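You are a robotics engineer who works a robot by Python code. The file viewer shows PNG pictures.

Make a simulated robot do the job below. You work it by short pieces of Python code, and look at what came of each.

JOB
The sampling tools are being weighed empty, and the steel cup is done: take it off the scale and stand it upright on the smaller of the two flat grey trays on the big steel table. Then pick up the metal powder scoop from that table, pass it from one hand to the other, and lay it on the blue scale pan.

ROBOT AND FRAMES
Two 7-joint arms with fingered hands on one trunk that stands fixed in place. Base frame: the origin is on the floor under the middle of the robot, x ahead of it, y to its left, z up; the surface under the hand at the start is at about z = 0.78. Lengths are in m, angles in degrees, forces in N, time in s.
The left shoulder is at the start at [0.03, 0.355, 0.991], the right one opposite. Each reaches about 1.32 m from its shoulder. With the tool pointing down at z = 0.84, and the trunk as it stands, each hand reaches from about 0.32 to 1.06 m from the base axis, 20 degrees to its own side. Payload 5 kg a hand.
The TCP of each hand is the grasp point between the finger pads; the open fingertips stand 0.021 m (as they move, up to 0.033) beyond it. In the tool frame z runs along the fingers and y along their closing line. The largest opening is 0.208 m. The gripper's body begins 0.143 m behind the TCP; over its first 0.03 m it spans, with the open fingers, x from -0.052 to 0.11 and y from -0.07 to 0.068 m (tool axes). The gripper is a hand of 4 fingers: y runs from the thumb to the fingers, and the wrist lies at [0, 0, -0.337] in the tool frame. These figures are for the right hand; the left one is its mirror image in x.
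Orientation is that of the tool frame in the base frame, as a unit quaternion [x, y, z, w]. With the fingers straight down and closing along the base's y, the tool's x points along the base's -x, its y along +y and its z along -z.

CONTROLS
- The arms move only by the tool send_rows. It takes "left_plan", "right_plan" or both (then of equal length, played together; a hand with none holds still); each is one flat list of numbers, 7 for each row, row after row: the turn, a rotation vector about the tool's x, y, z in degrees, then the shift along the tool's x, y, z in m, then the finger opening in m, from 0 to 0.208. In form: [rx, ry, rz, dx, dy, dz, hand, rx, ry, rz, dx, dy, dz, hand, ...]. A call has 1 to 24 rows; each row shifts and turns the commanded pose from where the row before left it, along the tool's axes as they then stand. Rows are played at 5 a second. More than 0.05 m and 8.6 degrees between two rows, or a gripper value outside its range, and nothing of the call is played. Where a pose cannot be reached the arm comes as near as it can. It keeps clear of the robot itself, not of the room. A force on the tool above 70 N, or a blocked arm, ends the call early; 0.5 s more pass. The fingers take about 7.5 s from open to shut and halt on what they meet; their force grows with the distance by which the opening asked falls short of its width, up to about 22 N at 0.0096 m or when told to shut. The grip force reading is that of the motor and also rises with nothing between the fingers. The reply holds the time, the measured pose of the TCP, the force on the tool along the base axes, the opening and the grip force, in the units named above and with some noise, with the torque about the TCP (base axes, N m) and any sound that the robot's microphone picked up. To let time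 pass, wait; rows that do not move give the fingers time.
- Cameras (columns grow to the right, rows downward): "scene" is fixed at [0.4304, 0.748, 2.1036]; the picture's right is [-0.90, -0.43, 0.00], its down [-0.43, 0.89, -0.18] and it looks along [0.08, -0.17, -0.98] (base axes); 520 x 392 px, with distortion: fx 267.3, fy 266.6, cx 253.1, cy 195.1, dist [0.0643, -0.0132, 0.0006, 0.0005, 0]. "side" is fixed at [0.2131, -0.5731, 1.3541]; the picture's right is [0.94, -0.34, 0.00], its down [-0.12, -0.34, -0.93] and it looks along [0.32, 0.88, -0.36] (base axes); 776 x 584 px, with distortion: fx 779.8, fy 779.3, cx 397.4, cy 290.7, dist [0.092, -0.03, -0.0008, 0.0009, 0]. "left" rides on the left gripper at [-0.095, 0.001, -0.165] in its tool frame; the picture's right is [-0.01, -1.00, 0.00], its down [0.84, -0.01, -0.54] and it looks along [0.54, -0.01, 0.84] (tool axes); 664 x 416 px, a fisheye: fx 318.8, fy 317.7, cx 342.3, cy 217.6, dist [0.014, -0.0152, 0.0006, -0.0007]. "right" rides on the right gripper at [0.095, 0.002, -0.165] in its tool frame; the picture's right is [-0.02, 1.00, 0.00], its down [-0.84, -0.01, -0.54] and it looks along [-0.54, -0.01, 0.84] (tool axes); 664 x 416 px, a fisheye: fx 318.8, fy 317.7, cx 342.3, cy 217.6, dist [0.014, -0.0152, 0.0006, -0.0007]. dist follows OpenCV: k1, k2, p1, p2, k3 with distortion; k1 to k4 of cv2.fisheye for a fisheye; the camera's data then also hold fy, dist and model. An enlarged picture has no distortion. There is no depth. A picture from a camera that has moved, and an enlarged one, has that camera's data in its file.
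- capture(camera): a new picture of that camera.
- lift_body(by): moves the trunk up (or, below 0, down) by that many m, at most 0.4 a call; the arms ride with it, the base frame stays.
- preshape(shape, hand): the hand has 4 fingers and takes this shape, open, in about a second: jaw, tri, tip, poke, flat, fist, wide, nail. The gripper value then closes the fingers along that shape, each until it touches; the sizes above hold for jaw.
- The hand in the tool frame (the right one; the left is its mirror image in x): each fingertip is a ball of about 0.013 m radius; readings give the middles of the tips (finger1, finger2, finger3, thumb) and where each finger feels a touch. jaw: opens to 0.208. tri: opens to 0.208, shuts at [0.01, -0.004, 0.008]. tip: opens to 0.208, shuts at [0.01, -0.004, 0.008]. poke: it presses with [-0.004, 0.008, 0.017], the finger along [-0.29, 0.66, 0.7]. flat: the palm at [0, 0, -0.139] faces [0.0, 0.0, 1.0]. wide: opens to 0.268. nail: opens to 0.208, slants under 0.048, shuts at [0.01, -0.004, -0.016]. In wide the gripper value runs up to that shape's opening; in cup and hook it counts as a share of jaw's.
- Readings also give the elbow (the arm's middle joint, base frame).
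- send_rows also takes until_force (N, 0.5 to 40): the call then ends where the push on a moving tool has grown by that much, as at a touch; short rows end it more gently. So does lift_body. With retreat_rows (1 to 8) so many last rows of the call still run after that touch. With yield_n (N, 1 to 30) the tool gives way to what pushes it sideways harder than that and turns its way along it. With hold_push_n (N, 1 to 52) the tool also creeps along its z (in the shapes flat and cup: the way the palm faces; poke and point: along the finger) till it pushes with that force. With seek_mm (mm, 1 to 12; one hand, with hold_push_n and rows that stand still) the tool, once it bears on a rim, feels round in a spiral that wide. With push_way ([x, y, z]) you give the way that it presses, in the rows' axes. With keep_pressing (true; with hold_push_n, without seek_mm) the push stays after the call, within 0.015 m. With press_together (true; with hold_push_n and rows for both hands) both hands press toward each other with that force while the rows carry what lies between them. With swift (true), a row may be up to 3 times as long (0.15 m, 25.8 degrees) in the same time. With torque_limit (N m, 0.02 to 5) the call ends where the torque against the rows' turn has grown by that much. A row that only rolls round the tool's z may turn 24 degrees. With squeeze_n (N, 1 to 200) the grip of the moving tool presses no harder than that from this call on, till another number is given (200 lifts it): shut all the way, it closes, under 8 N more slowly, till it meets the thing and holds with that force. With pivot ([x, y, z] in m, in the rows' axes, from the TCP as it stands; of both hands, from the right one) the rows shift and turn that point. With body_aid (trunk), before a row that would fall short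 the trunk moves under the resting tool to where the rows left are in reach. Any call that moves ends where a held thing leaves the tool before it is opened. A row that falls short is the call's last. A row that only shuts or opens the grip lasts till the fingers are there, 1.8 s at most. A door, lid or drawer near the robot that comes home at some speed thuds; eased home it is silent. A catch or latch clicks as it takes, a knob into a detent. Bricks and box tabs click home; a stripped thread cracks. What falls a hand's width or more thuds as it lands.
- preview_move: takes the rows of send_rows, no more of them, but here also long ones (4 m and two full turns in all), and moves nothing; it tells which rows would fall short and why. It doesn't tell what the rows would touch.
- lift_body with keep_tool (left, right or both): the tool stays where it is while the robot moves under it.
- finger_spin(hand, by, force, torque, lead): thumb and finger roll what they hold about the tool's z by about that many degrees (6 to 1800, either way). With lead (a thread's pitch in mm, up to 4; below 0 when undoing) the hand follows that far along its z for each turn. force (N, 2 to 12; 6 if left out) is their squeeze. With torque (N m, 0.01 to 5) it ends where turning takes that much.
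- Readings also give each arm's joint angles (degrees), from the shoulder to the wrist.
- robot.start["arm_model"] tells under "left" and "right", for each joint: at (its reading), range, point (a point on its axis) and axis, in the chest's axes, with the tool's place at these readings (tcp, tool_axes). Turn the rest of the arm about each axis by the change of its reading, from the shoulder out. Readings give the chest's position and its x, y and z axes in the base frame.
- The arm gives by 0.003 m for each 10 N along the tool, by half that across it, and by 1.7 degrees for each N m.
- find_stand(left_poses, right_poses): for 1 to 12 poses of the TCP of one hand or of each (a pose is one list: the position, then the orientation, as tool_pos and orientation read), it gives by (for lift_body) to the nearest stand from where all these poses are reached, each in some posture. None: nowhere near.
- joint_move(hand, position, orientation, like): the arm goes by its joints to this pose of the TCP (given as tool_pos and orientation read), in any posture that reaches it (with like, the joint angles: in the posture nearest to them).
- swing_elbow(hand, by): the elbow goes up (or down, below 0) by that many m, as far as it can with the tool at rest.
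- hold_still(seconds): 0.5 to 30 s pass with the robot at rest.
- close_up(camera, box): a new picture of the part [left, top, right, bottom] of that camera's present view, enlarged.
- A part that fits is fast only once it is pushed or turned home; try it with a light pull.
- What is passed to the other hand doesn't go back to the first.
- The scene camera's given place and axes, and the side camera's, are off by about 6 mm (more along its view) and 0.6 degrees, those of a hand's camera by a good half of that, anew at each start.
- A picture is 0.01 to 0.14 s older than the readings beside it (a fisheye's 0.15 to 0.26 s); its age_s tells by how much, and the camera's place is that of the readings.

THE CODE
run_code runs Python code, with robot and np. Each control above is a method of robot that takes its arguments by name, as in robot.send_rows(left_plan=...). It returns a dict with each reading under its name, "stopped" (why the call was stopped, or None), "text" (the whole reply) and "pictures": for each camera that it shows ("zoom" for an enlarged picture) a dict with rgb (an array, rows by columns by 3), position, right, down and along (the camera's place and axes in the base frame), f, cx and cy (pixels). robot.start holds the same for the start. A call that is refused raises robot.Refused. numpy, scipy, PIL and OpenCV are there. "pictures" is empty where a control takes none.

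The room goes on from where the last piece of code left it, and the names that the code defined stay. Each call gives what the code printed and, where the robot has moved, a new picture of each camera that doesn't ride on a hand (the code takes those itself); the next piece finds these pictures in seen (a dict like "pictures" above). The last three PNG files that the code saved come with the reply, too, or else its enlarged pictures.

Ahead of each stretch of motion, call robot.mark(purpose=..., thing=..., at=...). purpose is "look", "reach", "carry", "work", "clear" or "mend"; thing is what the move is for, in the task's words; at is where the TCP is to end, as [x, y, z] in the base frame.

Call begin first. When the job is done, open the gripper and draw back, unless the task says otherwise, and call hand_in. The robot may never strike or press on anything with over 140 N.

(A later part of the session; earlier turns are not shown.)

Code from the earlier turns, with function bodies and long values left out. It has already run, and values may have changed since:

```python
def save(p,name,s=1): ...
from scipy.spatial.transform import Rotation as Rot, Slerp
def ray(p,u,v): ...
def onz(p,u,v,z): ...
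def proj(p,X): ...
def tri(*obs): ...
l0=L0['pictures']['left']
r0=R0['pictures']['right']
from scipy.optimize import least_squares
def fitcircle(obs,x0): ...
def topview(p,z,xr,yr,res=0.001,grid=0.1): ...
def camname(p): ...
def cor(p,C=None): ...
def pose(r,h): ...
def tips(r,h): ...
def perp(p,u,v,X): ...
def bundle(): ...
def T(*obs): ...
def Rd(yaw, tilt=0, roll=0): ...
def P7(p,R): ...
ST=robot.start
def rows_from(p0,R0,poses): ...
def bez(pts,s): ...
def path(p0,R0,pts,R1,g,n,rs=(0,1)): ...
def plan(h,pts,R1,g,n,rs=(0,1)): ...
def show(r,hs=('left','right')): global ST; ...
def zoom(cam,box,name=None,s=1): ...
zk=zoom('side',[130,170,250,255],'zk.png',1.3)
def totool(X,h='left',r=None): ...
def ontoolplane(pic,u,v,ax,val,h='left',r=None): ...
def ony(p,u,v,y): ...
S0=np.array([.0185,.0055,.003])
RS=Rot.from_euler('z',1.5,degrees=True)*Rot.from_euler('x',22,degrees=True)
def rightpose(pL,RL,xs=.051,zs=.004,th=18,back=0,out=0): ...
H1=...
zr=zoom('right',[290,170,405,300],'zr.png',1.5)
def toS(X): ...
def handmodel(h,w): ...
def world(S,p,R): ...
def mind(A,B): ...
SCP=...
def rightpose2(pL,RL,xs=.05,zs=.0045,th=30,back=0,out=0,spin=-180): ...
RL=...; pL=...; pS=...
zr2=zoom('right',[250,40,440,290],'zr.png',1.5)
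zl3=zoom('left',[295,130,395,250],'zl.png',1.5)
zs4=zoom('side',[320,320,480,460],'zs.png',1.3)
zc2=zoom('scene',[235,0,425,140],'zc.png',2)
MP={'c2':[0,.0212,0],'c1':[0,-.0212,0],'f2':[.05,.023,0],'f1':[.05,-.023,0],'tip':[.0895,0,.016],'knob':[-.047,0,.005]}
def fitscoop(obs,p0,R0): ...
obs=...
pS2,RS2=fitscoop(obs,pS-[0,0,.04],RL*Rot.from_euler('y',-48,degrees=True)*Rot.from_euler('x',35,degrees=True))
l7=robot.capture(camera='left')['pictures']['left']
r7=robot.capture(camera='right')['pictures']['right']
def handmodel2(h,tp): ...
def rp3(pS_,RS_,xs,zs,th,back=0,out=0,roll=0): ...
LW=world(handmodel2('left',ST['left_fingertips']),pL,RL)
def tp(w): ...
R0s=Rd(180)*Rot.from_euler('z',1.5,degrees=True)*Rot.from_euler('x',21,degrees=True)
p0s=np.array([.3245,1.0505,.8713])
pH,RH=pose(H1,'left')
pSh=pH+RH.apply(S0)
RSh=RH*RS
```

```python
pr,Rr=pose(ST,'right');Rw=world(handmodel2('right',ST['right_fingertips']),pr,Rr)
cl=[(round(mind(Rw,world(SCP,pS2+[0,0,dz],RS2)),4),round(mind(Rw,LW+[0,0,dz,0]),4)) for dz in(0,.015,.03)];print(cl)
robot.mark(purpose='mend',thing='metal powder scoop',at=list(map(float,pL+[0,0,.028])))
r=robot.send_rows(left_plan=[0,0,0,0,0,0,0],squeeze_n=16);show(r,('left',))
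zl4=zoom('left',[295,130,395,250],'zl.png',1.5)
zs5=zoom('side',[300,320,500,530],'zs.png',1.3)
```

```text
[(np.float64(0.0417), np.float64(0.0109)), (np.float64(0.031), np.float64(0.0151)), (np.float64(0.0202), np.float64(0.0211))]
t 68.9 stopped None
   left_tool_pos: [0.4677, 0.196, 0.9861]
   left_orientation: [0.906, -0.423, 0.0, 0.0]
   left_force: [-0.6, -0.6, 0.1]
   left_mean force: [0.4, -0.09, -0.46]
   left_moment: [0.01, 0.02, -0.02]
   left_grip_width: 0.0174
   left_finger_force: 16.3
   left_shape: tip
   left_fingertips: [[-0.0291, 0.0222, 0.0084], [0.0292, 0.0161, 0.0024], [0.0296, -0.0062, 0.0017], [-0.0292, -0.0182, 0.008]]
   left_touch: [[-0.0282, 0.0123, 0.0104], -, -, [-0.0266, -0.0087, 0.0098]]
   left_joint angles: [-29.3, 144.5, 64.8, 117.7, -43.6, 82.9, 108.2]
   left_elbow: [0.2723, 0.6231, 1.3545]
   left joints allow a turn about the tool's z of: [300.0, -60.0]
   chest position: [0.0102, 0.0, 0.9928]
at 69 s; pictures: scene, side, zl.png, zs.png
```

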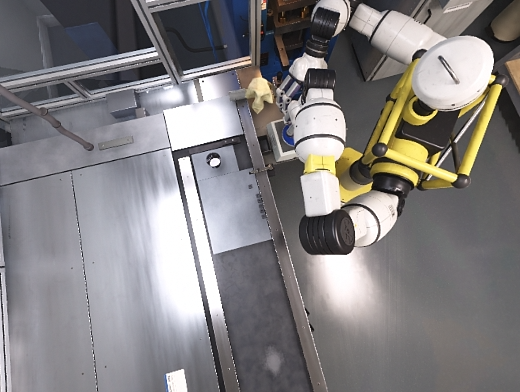

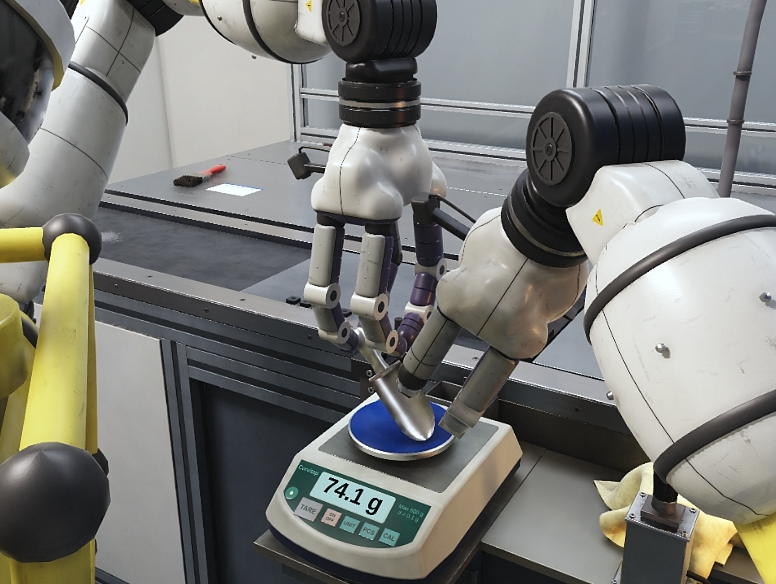

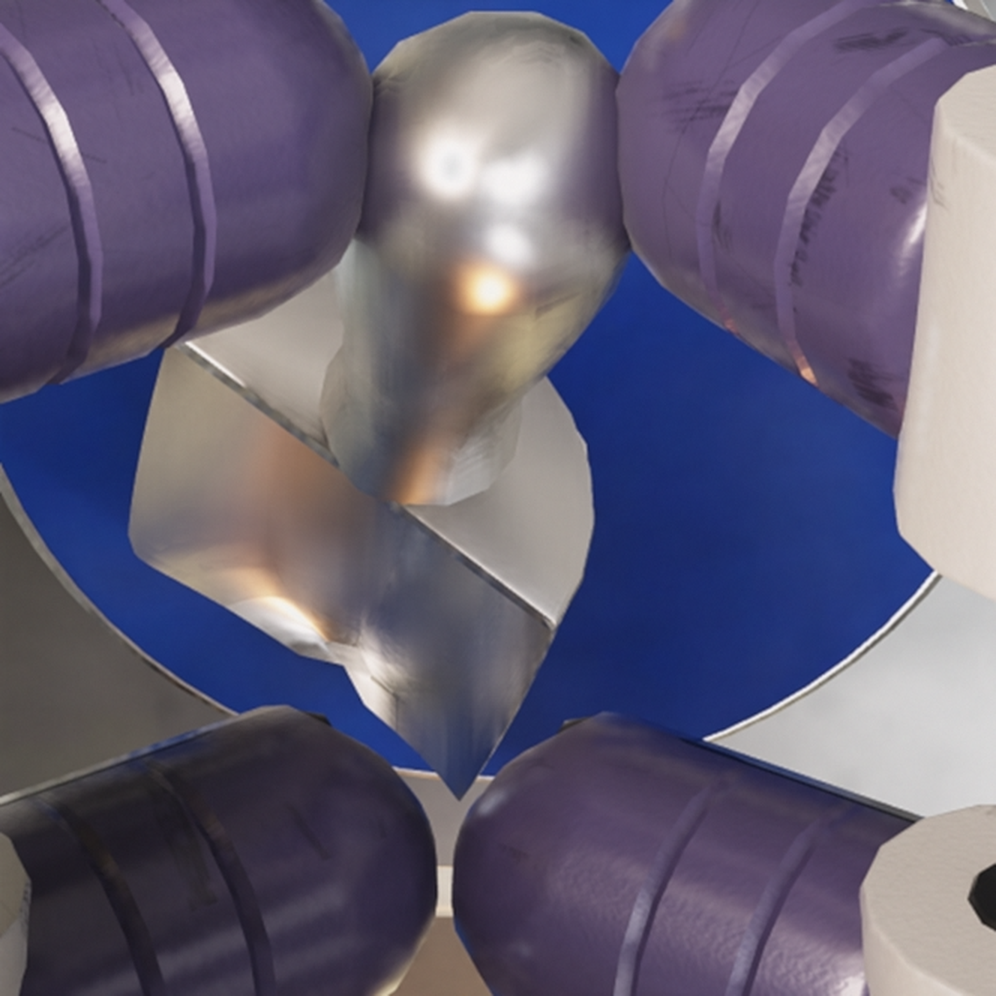

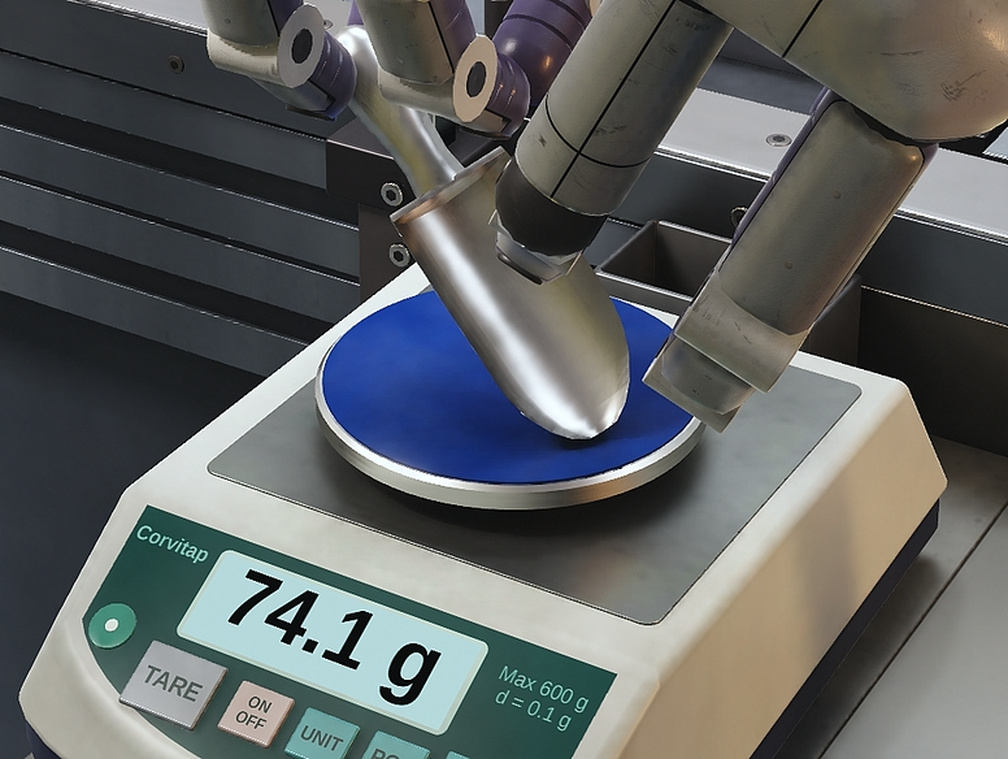

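```python
r=robot.send_rows(left_plan=[0,0,0,0,0,-.002,0]+[0,0,0,0,0,-.004,0]*2+[0,0,0,0,0,-.002,0]);show(r,('left',))
zl5=zoom('left',[295,130,395,250],'zl.png',1.5)
zs5=zoom('side',[300,320,500,530],'zs.png',1.3)
```

```text
t 70.0 stopped None
   left_tool_pos: [0.4698, 0.1972, 0.9981]
   left_orientation: [0.906, -0.423, 0.0, 0.0]
   left_force: [0.2, -0.6, 0.0]
   left_moment: [0.02, 0.03, -0.03]
   left_grip_width: 0.017
   left_finger_force: 16.1
   left_shape: tip
   left_fingertips: [[-0.0291, 0.0222, 0.0084], [0.0292, 0.0161, 0.0024], [0.0296, -0.0062, 0.0017], [-0.0292, -0.0182, 0.008]]
   left_touch: [[-0.0273, 0.0119, 0.0102], -, -, [-0.0281, -0.0084, 0.0099]]
   left_joint angles: [-28.7, 144.7, 65.0, 116.6, -42.7, 83.9, 107.6]
   left_elbow: [0.267, 0.6226, 1.3594]
   left joints allow a turn about the tool's z of: [300.0, -60.0]
   chest position: [0.0102, -0.0001, 0.9928]
at 70 s; pictures: scene, side, zl.png, zs.png
```

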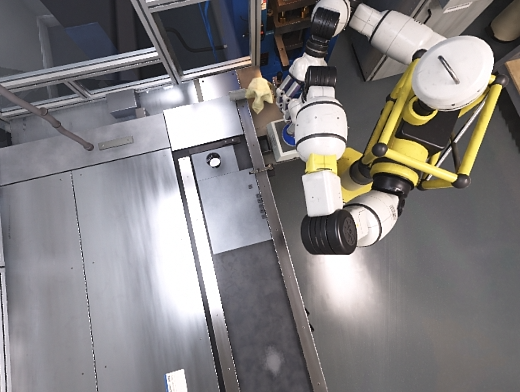

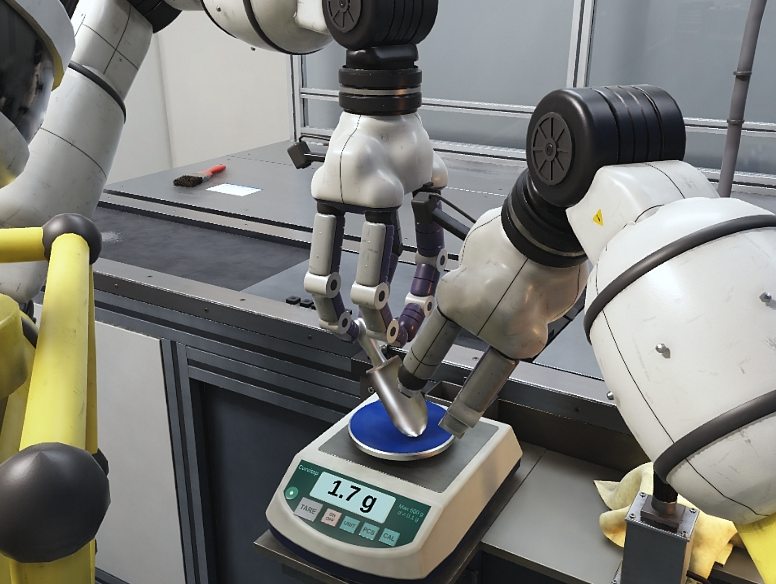

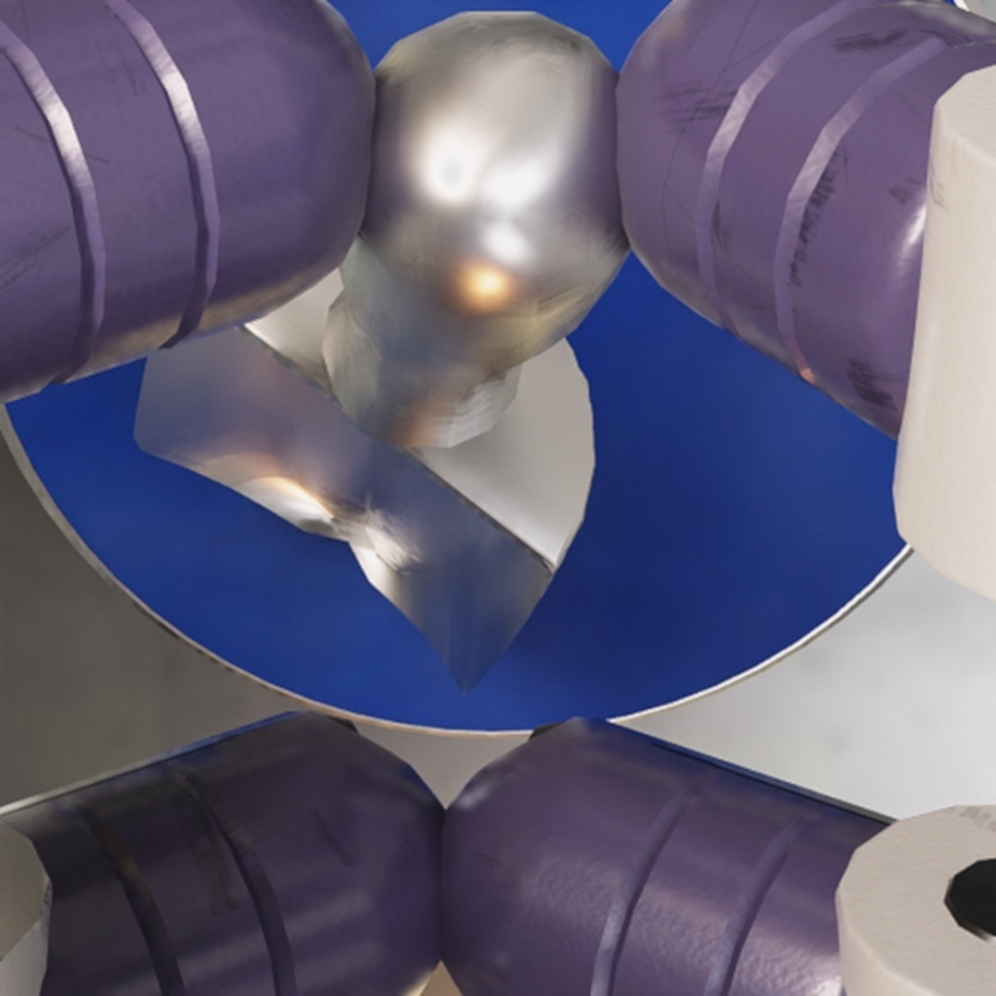

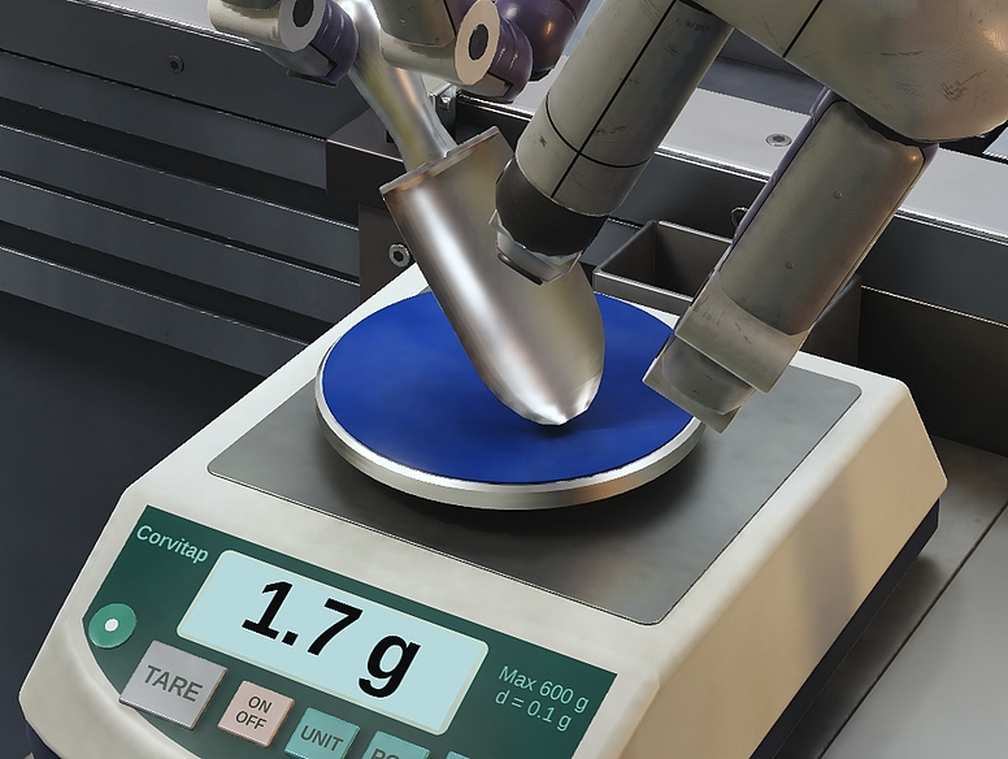

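```python
r=robot.send_rows(left_plan=[0,0,0,0,0,-.002,0]+[0,0,0,0,0,-.004,0]+[0,0,0,0,0,-.006,0]*3+[0,0,0,0,0,-.004,0]+[0,0,0,0,0,-.002,0],squeeze_n=21);show(r,('left',))
zl6=zoom('left',[295,120,395,240],'zl.png',1.5)
zs6=zoom('side',[320,280,480,450],'zs.png',1.3)
zr6=zoom('right',[250,0,440,200],'zr.png',1.5)
```

```text
t 71.6 stopped None
   left_tool_pos: [0.468, 0.1967, 1.0269]
   left_orientation: [0.906, -0.423, 0.0, 0.0]
   left_force: [0.0, 0.0, -0.3]
   left_moment: [0.0, -0.02, 0.06]
   left_grip_width: 0.0162
   left_finger_force: 20.4
   left_shape: tip
   left_fingertips: [[-0.0283, 0.0219, 0.0083], [0.0287, 0.015, 0.0025], [0.0296, -0.0062, 0.0017], [-0.0292, -0.0182, 0.008]]
   left_touch: [[-0.0278, 0.0117, 0.0099], -, -, [-0.0286, -0.0095, 0.0102]]
   left_joint angles: [-27.5, 145.0, 66.1, 113.8, -41.0, 86.8, 106.6]
   left_elbow: [0.2588, 0.6208, 1.3614]
   left joints allow a turn about the tool's z of: [300.0, -60.0]
   chest position: [0.0095, 0.0003, 0.9908]
at 72 s; pictures: scene, side, zl.png, zs.png, zr.png
```

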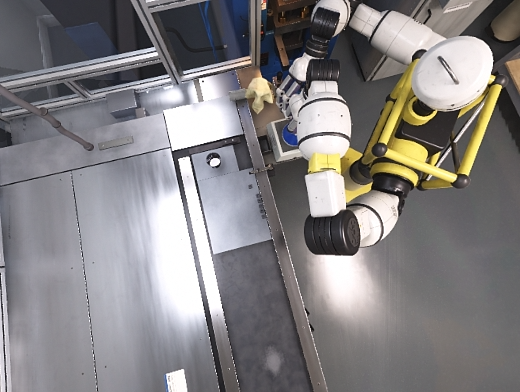

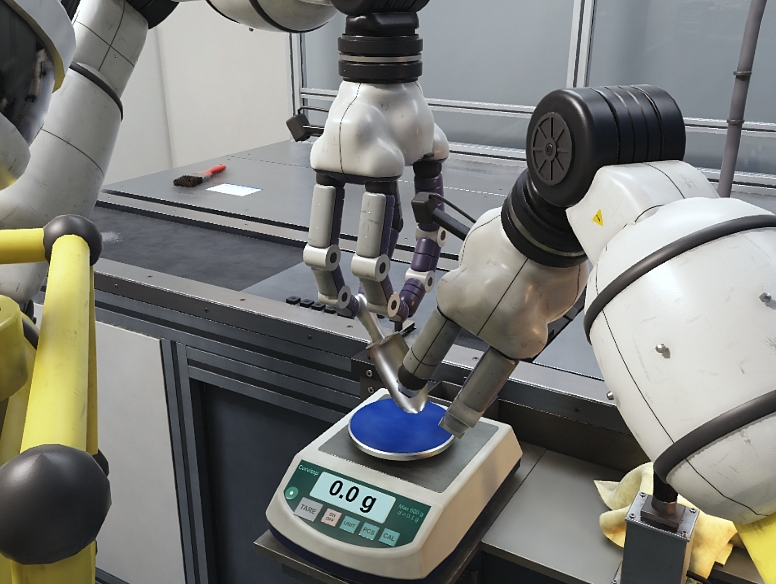

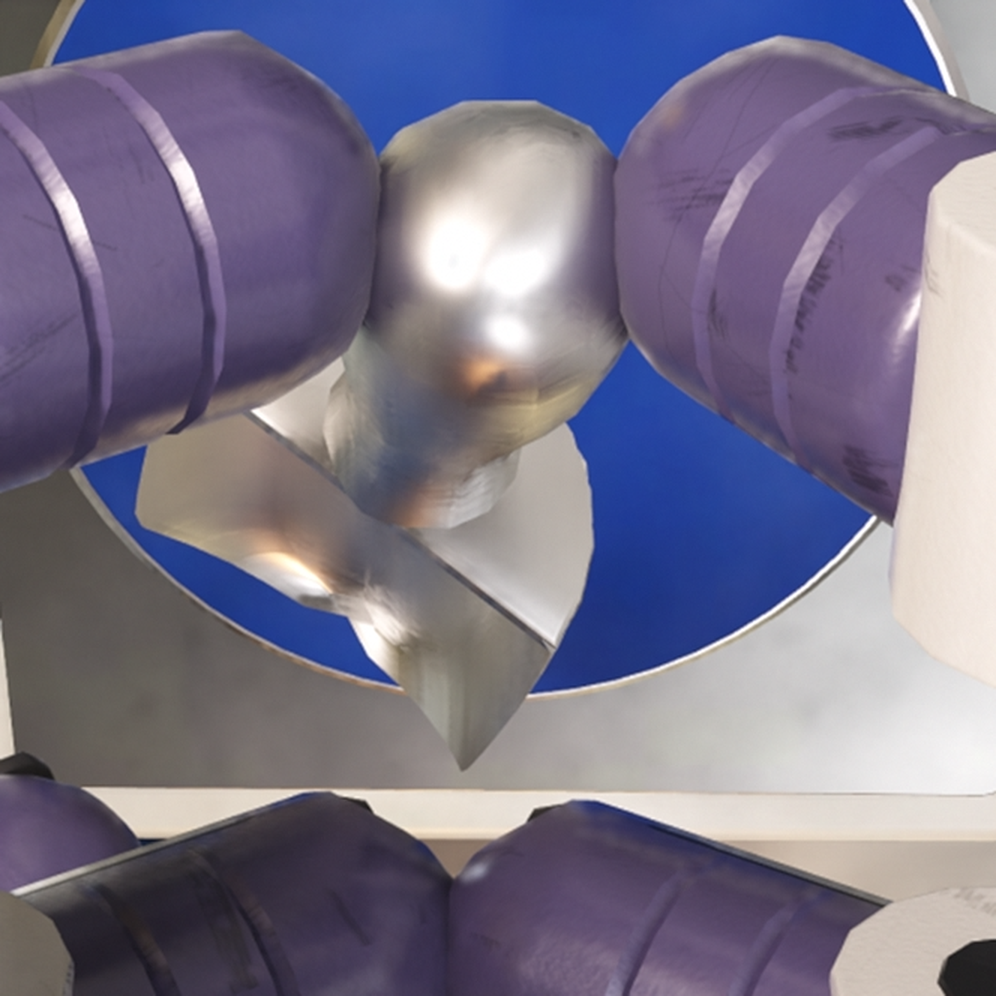

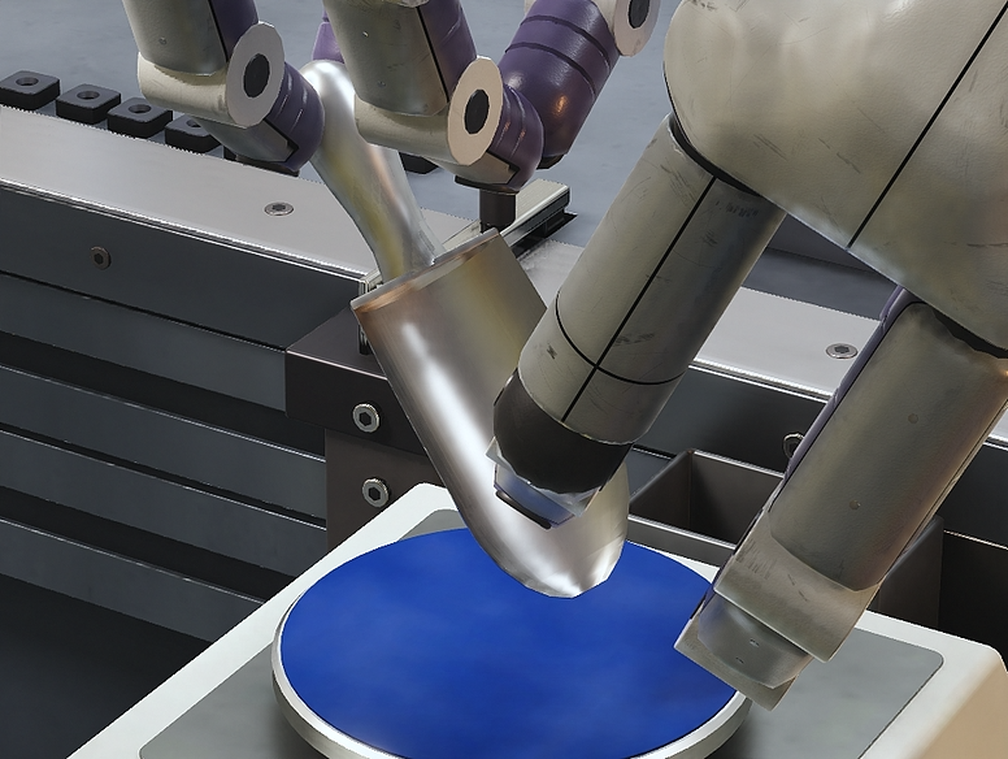

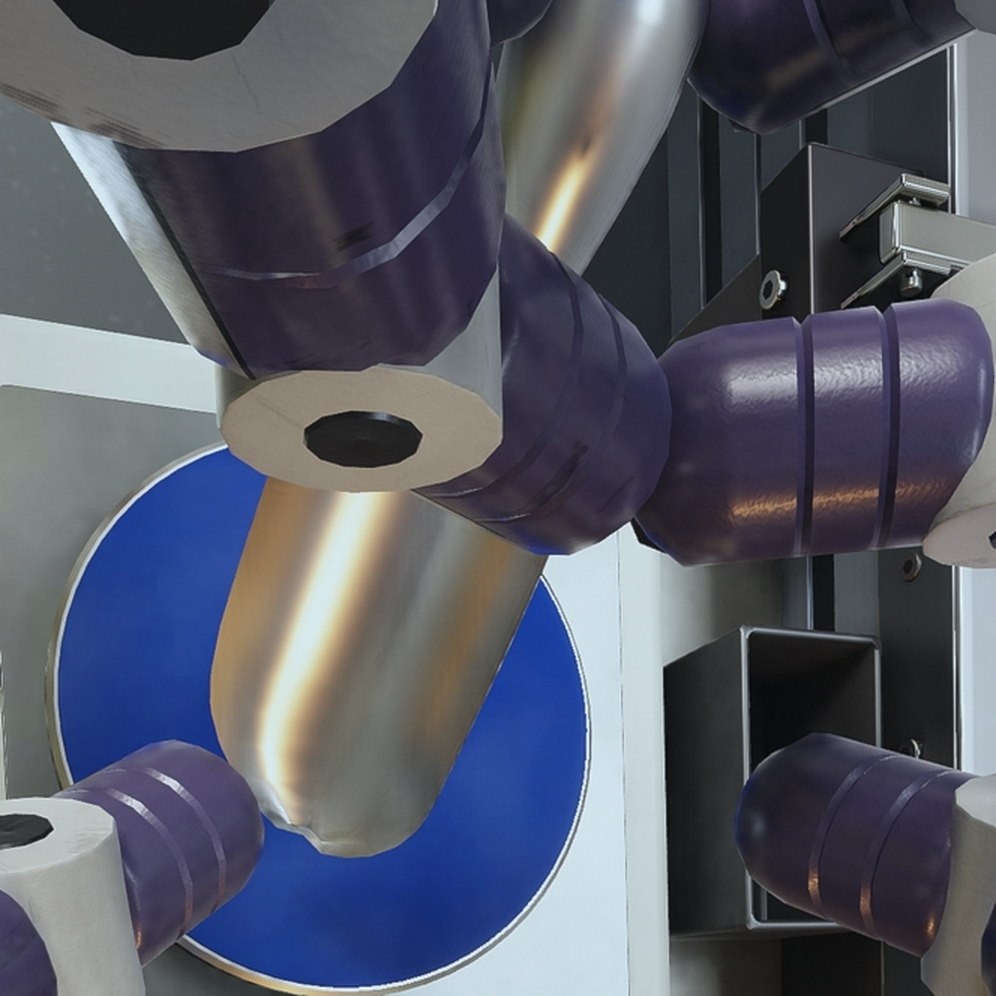

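```python
pL,RL=pose(ST,'left');pr,Rr=pose(ST,'right')
MP['f1']=[.053,-.0225,0];MP['f2']=[.053,.0225,0]
obs=[('c1',zl6,558/1.5,645/1.5),('f1',zl6,464/1.5,771/1.5),('f2',zl6,138/1.5,524/1.5),('tip',zl6,349/1.5,617/1.5),('knob',zl6,503/1.5,250/1.5),('c2',zs6,351/1.3,303/1.3),('c1',zs6,497/1.3,228/1.3),('tip',zs6,580/1.3,591/1.3),('tip',zr6,293/1.5,832/1.5)]
pS3,RS3=fitscoop(obs,pS2+[0,0,.035],RS2)
print(totool(pS3),(RL.inv()*RS3).as_euler('YZX',degrees=True),'knob',totool(pS3+RS3.apply(MP['knob'])),'tip',pS3+RS3.apply([.088,0,.022]),'body',RS3.apply([0,0,-1]))
LW=world(handmodel2('left',ST['left_fingertips']),pL,RL);SW=world(SCP,pS3,RS3)
for xs in(.008,.012,.016,.02):
    q,Q=rp3(pS3,RS3,xs,.003,3)
    Ro=world(handmodel2('right',tp(.07)),q,Q);Rc=world(handmodel2('right',tp(.038)),q,Q)
    print(xs,'open',round(mind(Ro[:96],LW),4),'shut',round(mind(Rc[:96],LW),4),'cam',round(mind(Ro[96:],LW),4),[float(round(mind(Rc,world(handmodel2('left',tp(w)),pL,RL)),4)) for w in(.0,.015,.03,.045)],(Ro[:,2]-Ro[:,3]).min())
print('tips now in S',RS3.inv().apply(tips(ST,'right')-pS3))
A,RA=rp3(pS3,RS3,.014,.003,3,back=.03,out=.008)
pp=path(pr,Rr,[A],RA,.07,12)
for q,Q,g in pp:
    Rw=world(handmodel2('right',tp(g)),q,Q);print(round(mind(Rw,LW),3),round(mind(Rw,SW),3),round((Rw[:,2]-Rw[:,3]).min(),3),end=' | ')
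print();print(A,np.degrees((Rr.inv()*RA).magnitude()),'wrist',A+RA.apply([0,0,-.337]))
rrr=rows_from(pr,Rr,pp);print(robot.preview_move(right_plan=rrr)['text'])
```

```text
res mm [0.4 0.5 0.4 0.9 0.9 1.1 0.8 0.8 1.3]
[0.0109 0.0133 0.0419] [-47.1726  10.4438  34.5987] knob [-0.0232  0.002   0.0112] tip [0.4922 0.1414 0.9076] body [-0.0854 -0.7677  0.6351]
0.008 open 0.0122 shut 0.0033 cam 0.0305 [-0.0022, -0.0023, -0.0004, 0.0031] 0.9068698836920227
0.012 open 0.0151 shut 0.0068 cam 0.0319 [0.0016, 0.0017, 0.0035, 0.0067] 0.9039848641623877
0.016 open 0.0181 shut 0.0104 cam 0.0336 [0.0054, 0.0056, 0.0074, 0.0105] 0.9010998446327527
0.02 open 0.0213 shut 0.0141 cam 0.0354 [0.0093, 0.0096, 0.0113, 0.0143] 0.8982148251031177
tips now in S [[ 0.0215 -0.076  -0.0082]
 [ 0.0724 -0.1026 -0.0141]
 [ 0.1124 -0.0191 -0.0401]
 [ 0.0622  0.0072 -0.0348]]
0.027 0.024 0.92 | 0.027 0.022 0.92 | 0.026 0.019 0.919 | 0.026 0.018 0.918 | 0.024 0.017 0.917 | 0.022 0.016 0.916 | 0.021 0.017 0.916 | 0.019 0.018 0.915 | 0.019 0.019 0.915 | 0.018 0.021 0.915 | 0.018 0.023 0.915 | 0.018 0.024 0.915 | 
[0.4773 0.1209 0.9681] 32.103791258175974 wrist [ 0.4537 -0.1486  1.1691]
every row is in reach
right fingertips at the last pose, as now bent (base frame): [[0.516, 0.151, 0.998], [0.533, 0.116, 0.955], [0.441, 0.104, 0.928], [0.424, 0.138, 0.972]]
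at 72 s; pictures: scene, side
```

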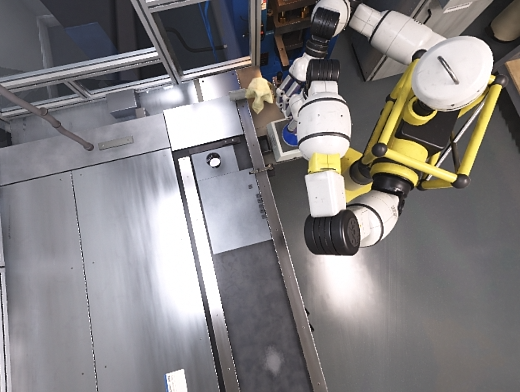

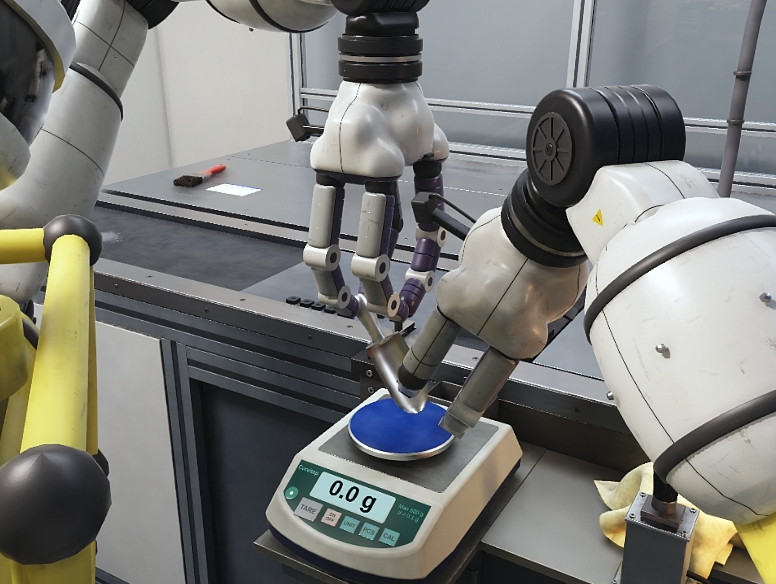

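```python
B,RB=rp3(pS3,RS3,.016,.003,3)
A,RA=rp3(pS3,RS3,.016,.003,3,back=.03,out=.008)
cp=(pr+A)/2+RS3.apply([.012,0,-.02])
pp=path(pr,Rr,[cp,A],RA,.07,12)
cl=np.array([[mind(Rw,LW),mind(Rw,SW)] for Rw in [world(handmodel2('right',tp(g)),q,Q) for q,Q,g in pp]]);print(cl.min(0))
rrr=rows_from(pr,Rr,pp)
if cl.min()>.016:
    robot.mark(purpose='reach',thing='metal powder scoop',at=list(map(float,B)))
    r=robot.send_rows(right_plan=rrr);show(r)
    print('tips now in S',RS3.inv().apply(tips(ST,'right')-pS3))
    zl7=zoom('left',[295,120,395,240],'zl.png',1.5)
    zs7=zoom('side',[300,260,520,460],'zs.png',1.3)
    zr7=zoom('right',[250,70,440,300],'zr.png',1.5)
```

```text
[0.02   0.0232]
t 74.5 stopped None
   left_tool_pos: [0.4681, 0.1966, 1.0266]
   left_orientation: [0.906, -0.423, 0.0, 0.0]
   left_force: [0.5, -0.4, -1.3]
   left_moment: [0.08, 0.03, -0.03]
   left_grip_width: 0.0163
   left_finger_force: 20.7
   left_shape: tip
   left_fingertips: [[-0.0283, 0.0219, 0.0083], [0.0287, 0.015, 0.0025], [0.0296, -0.0062, 0.0017], [-0.0292, -0.0182, 0.008]]
   left_touch: [[-0.0273, 0.0122, 0.0096], -, -, [-0.0283, -0.0096, 0.01]]
   left_joint angles: [-27.5, 145.0, 66.1, 113.9, -41.0, 86.8, 106.6]
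   left_elbow: [0.2596, 0.6199, 1.3654]
   right_tool_pos: [0.4794, 0.1178, 0.9677]
   right_orientation: [0.542, 0.711, 0.378, -0.242]
   right_force: [-0.4, 0.0, -0.1]
   right_moment: [-0.04, 0.01, -0.04]
   right_grip_width: 0.0708
   right_finger_force: 0.1
   right_shape: jaw
   right_fingertips: [[0.0285, 0.0481, 0.0094], [-0.0292, 0.048, 0.0082], [-0.0285, -0.0482, 0.0077], [0.0285, -0.0483, 0.0084]]
   right_joint angles: [76.6, 22.5, -49.0, 127.0, -94.6, 74.7, -95.8]
   right_elbow: [0.5009, -0.5249, 0.8832]
   right joints allow a turn about the tool's z of: [270.0, -70.0]
   chest position: [0.0096, 0.0003, 0.9908]
tips now in S [[ 0.0267 -0.0495 -0.0273]
 [ 0.0844 -0.0495 -0.0254]
 [ 0.0839  0.0467 -0.0264]
 [ 0.0269  0.0469 -0.0287]]
at 74 s; pictures: scene, side, zl.png, zs.png, zr.png
```

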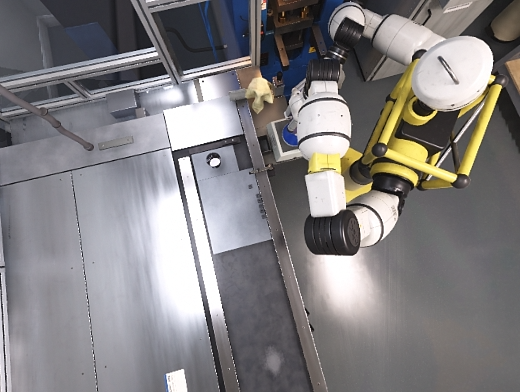

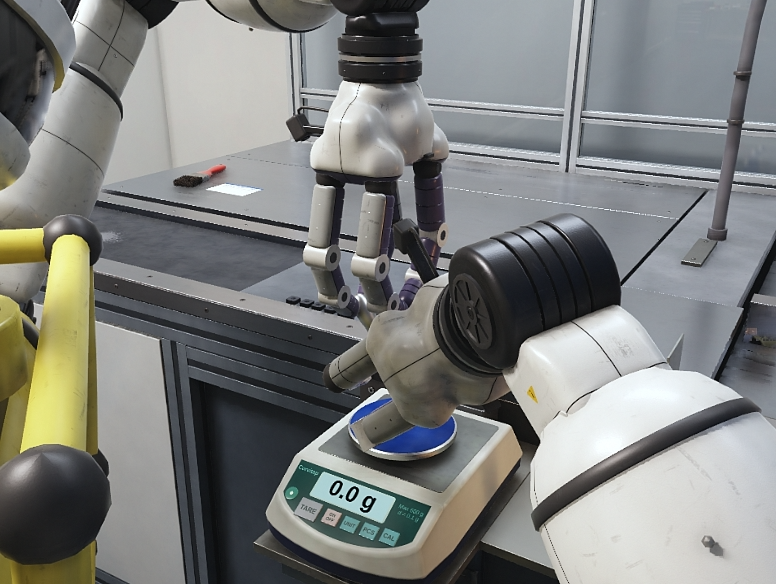

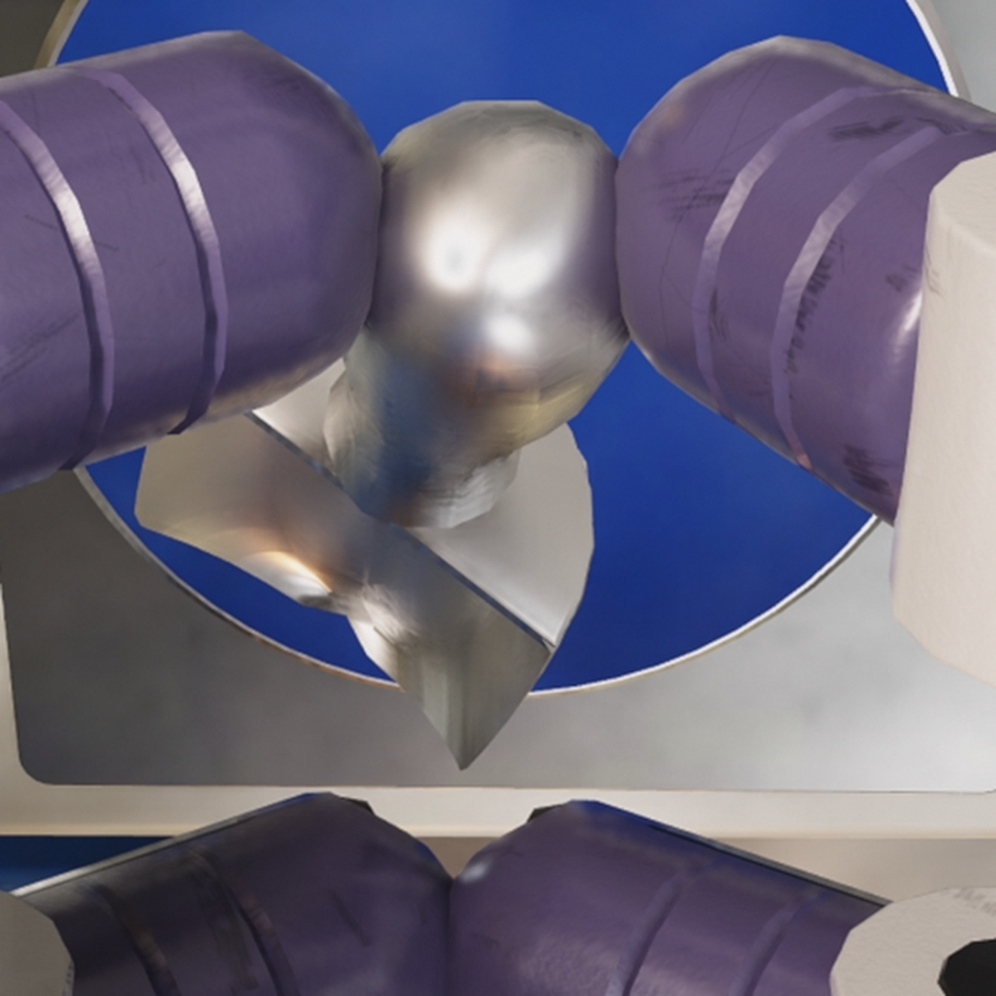

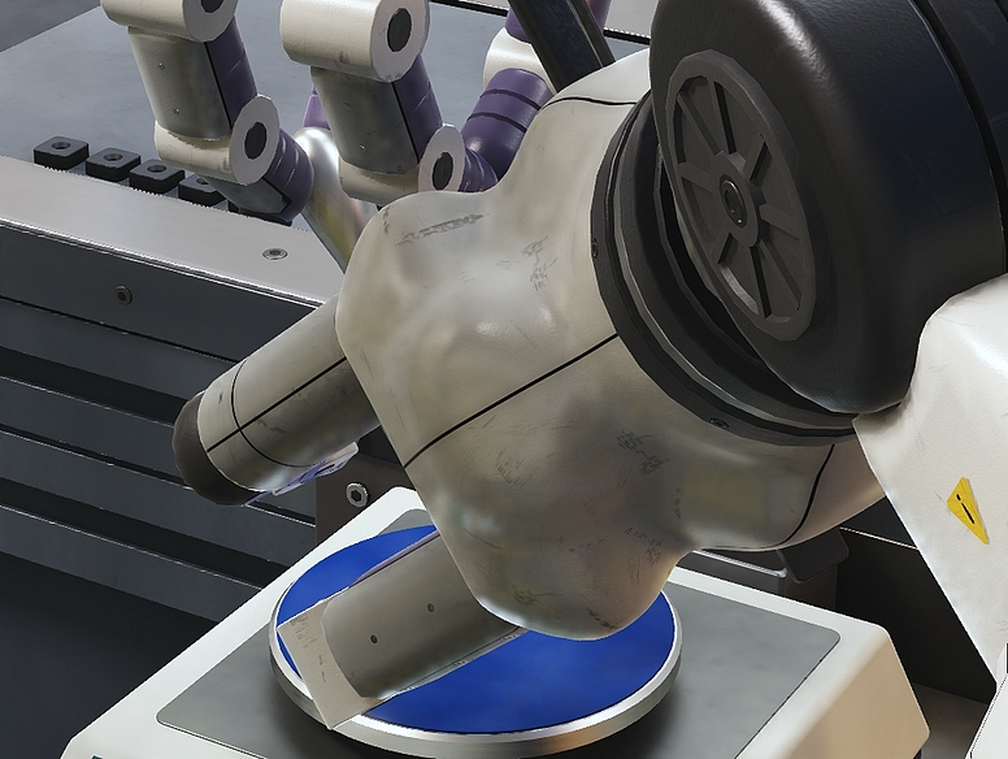

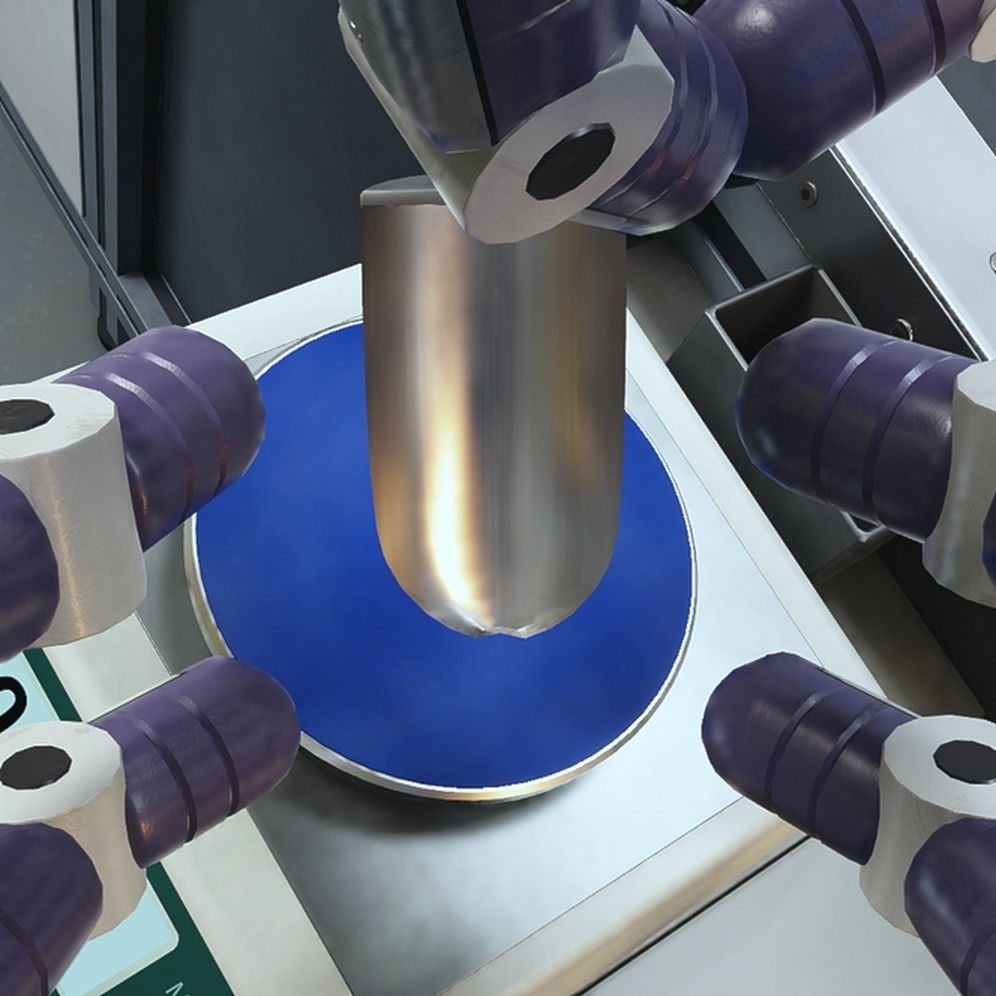

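```python
print(proj(cor(zr7),pS3+RS3.apply([MP[k] for k in('c2','c1','f2','f1','tip')]))*1.5,proj(cor(zr7),tips(ST,'right'))*1.5)
B,RB=rp3(pS3,RS3,.016,.0035,3)
rrr=plan('right',[B],RB,.07,7)
r=robot.send_rows(right_plan=rrr);show(r)
print('tips now in S',RS3.inv().apply(tips(ST,'right')-pS3))
zl8=zoom('left',[255,100,435,300],'zl.png',1.5)
zr8=zoom('right',[250,70,440,300],'zr.png',1.5)
print(proj(cor(zl8),tips(ST,'right'))*1.5)
```

```text
[[381.9096 198.1581]
 [651.5999 196.1087]
 [389.0752 510.1005]
 [642.0764 508.796 ]
 [513.6887 644.9922]] [[852.5691 415.7877]
 [804.7156 735.029 ]
 [245.6522 737.5997]
 [202.6027 424.2699]]
right max step 0.0 0.006
t 76.1 stopped None
   left_tool_pos: [0.468, 0.1966, 1.0267]
   left_orientation: [0.906, -0.423, 0.0, 0.0]
   left_force: [-0.1, -0.5, -0.9]
   left_moment: [0.06, -0.01, 0.0]
   left_grip_width: 0.0163
   left_finger_force: 20.8
   left_shape: tip
   left_fingertips: [[-0.0283, 0.0219, 0.0083], [0.0287, 0.015, 0.0025], [0.0296, -0.0062, 0.0017], [-0.0292, -0.0182, 0.008]]
   left_touch: [[-0.0278, 0.0125, 0.009], -, -, [-0.0284, -0.0084, 0.0097]]
   left_joint angles: [-27.5, 145.1, 66.1, 113.9, -41.0, 86.8, 106.6]
   left_elbow: [0.2596, 0.6199, 1.3654]
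   right_tool_pos: [0.4763, 0.15, 0.9529]
   right_orientation: [0.546, 0.708, 0.379, -0.24]
   right_force: [0.0, 0.0, 0.8]
   right_moment: [-0.04, 0.02, 0.01]
   right_grip_width: 0.0708
   right_finger_force: 0.0
   right_shape: jaw
   right_fingertips: [[0.0285, 0.0481, 0.0094], [-0.0292, 0.048, 0.0082], [-0.0285, -0.0482, 0.0077], [0.0285, -0.0483, 0.0084]]
   right_joint angles: [76.7, 19.6, -51.8, 126.1, -98.4, 73.9, -93.8]
   right_elbow: [0.5093, -0.5005, 0.882]
   right joints allow a turn about the tool's z of: [280.0, -80.0]
   chest position: [0.0095, 0.0003, 0.9908]
tips now in S [[ 0.0166 -0.0467  0.0063]
 [ 0.0743 -0.0463  0.008 ]
 [ 0.0731  0.0499  0.0077]
 [ 0.0161  0.0497  0.0056]]
[[656.6666 579.9216]
 [575.5128 622.957 ]
 [192.3282 338.442 ]
 [183.263  231.0983]]
at 76 s; pictures: scene, side, zl.png, zr.png
```

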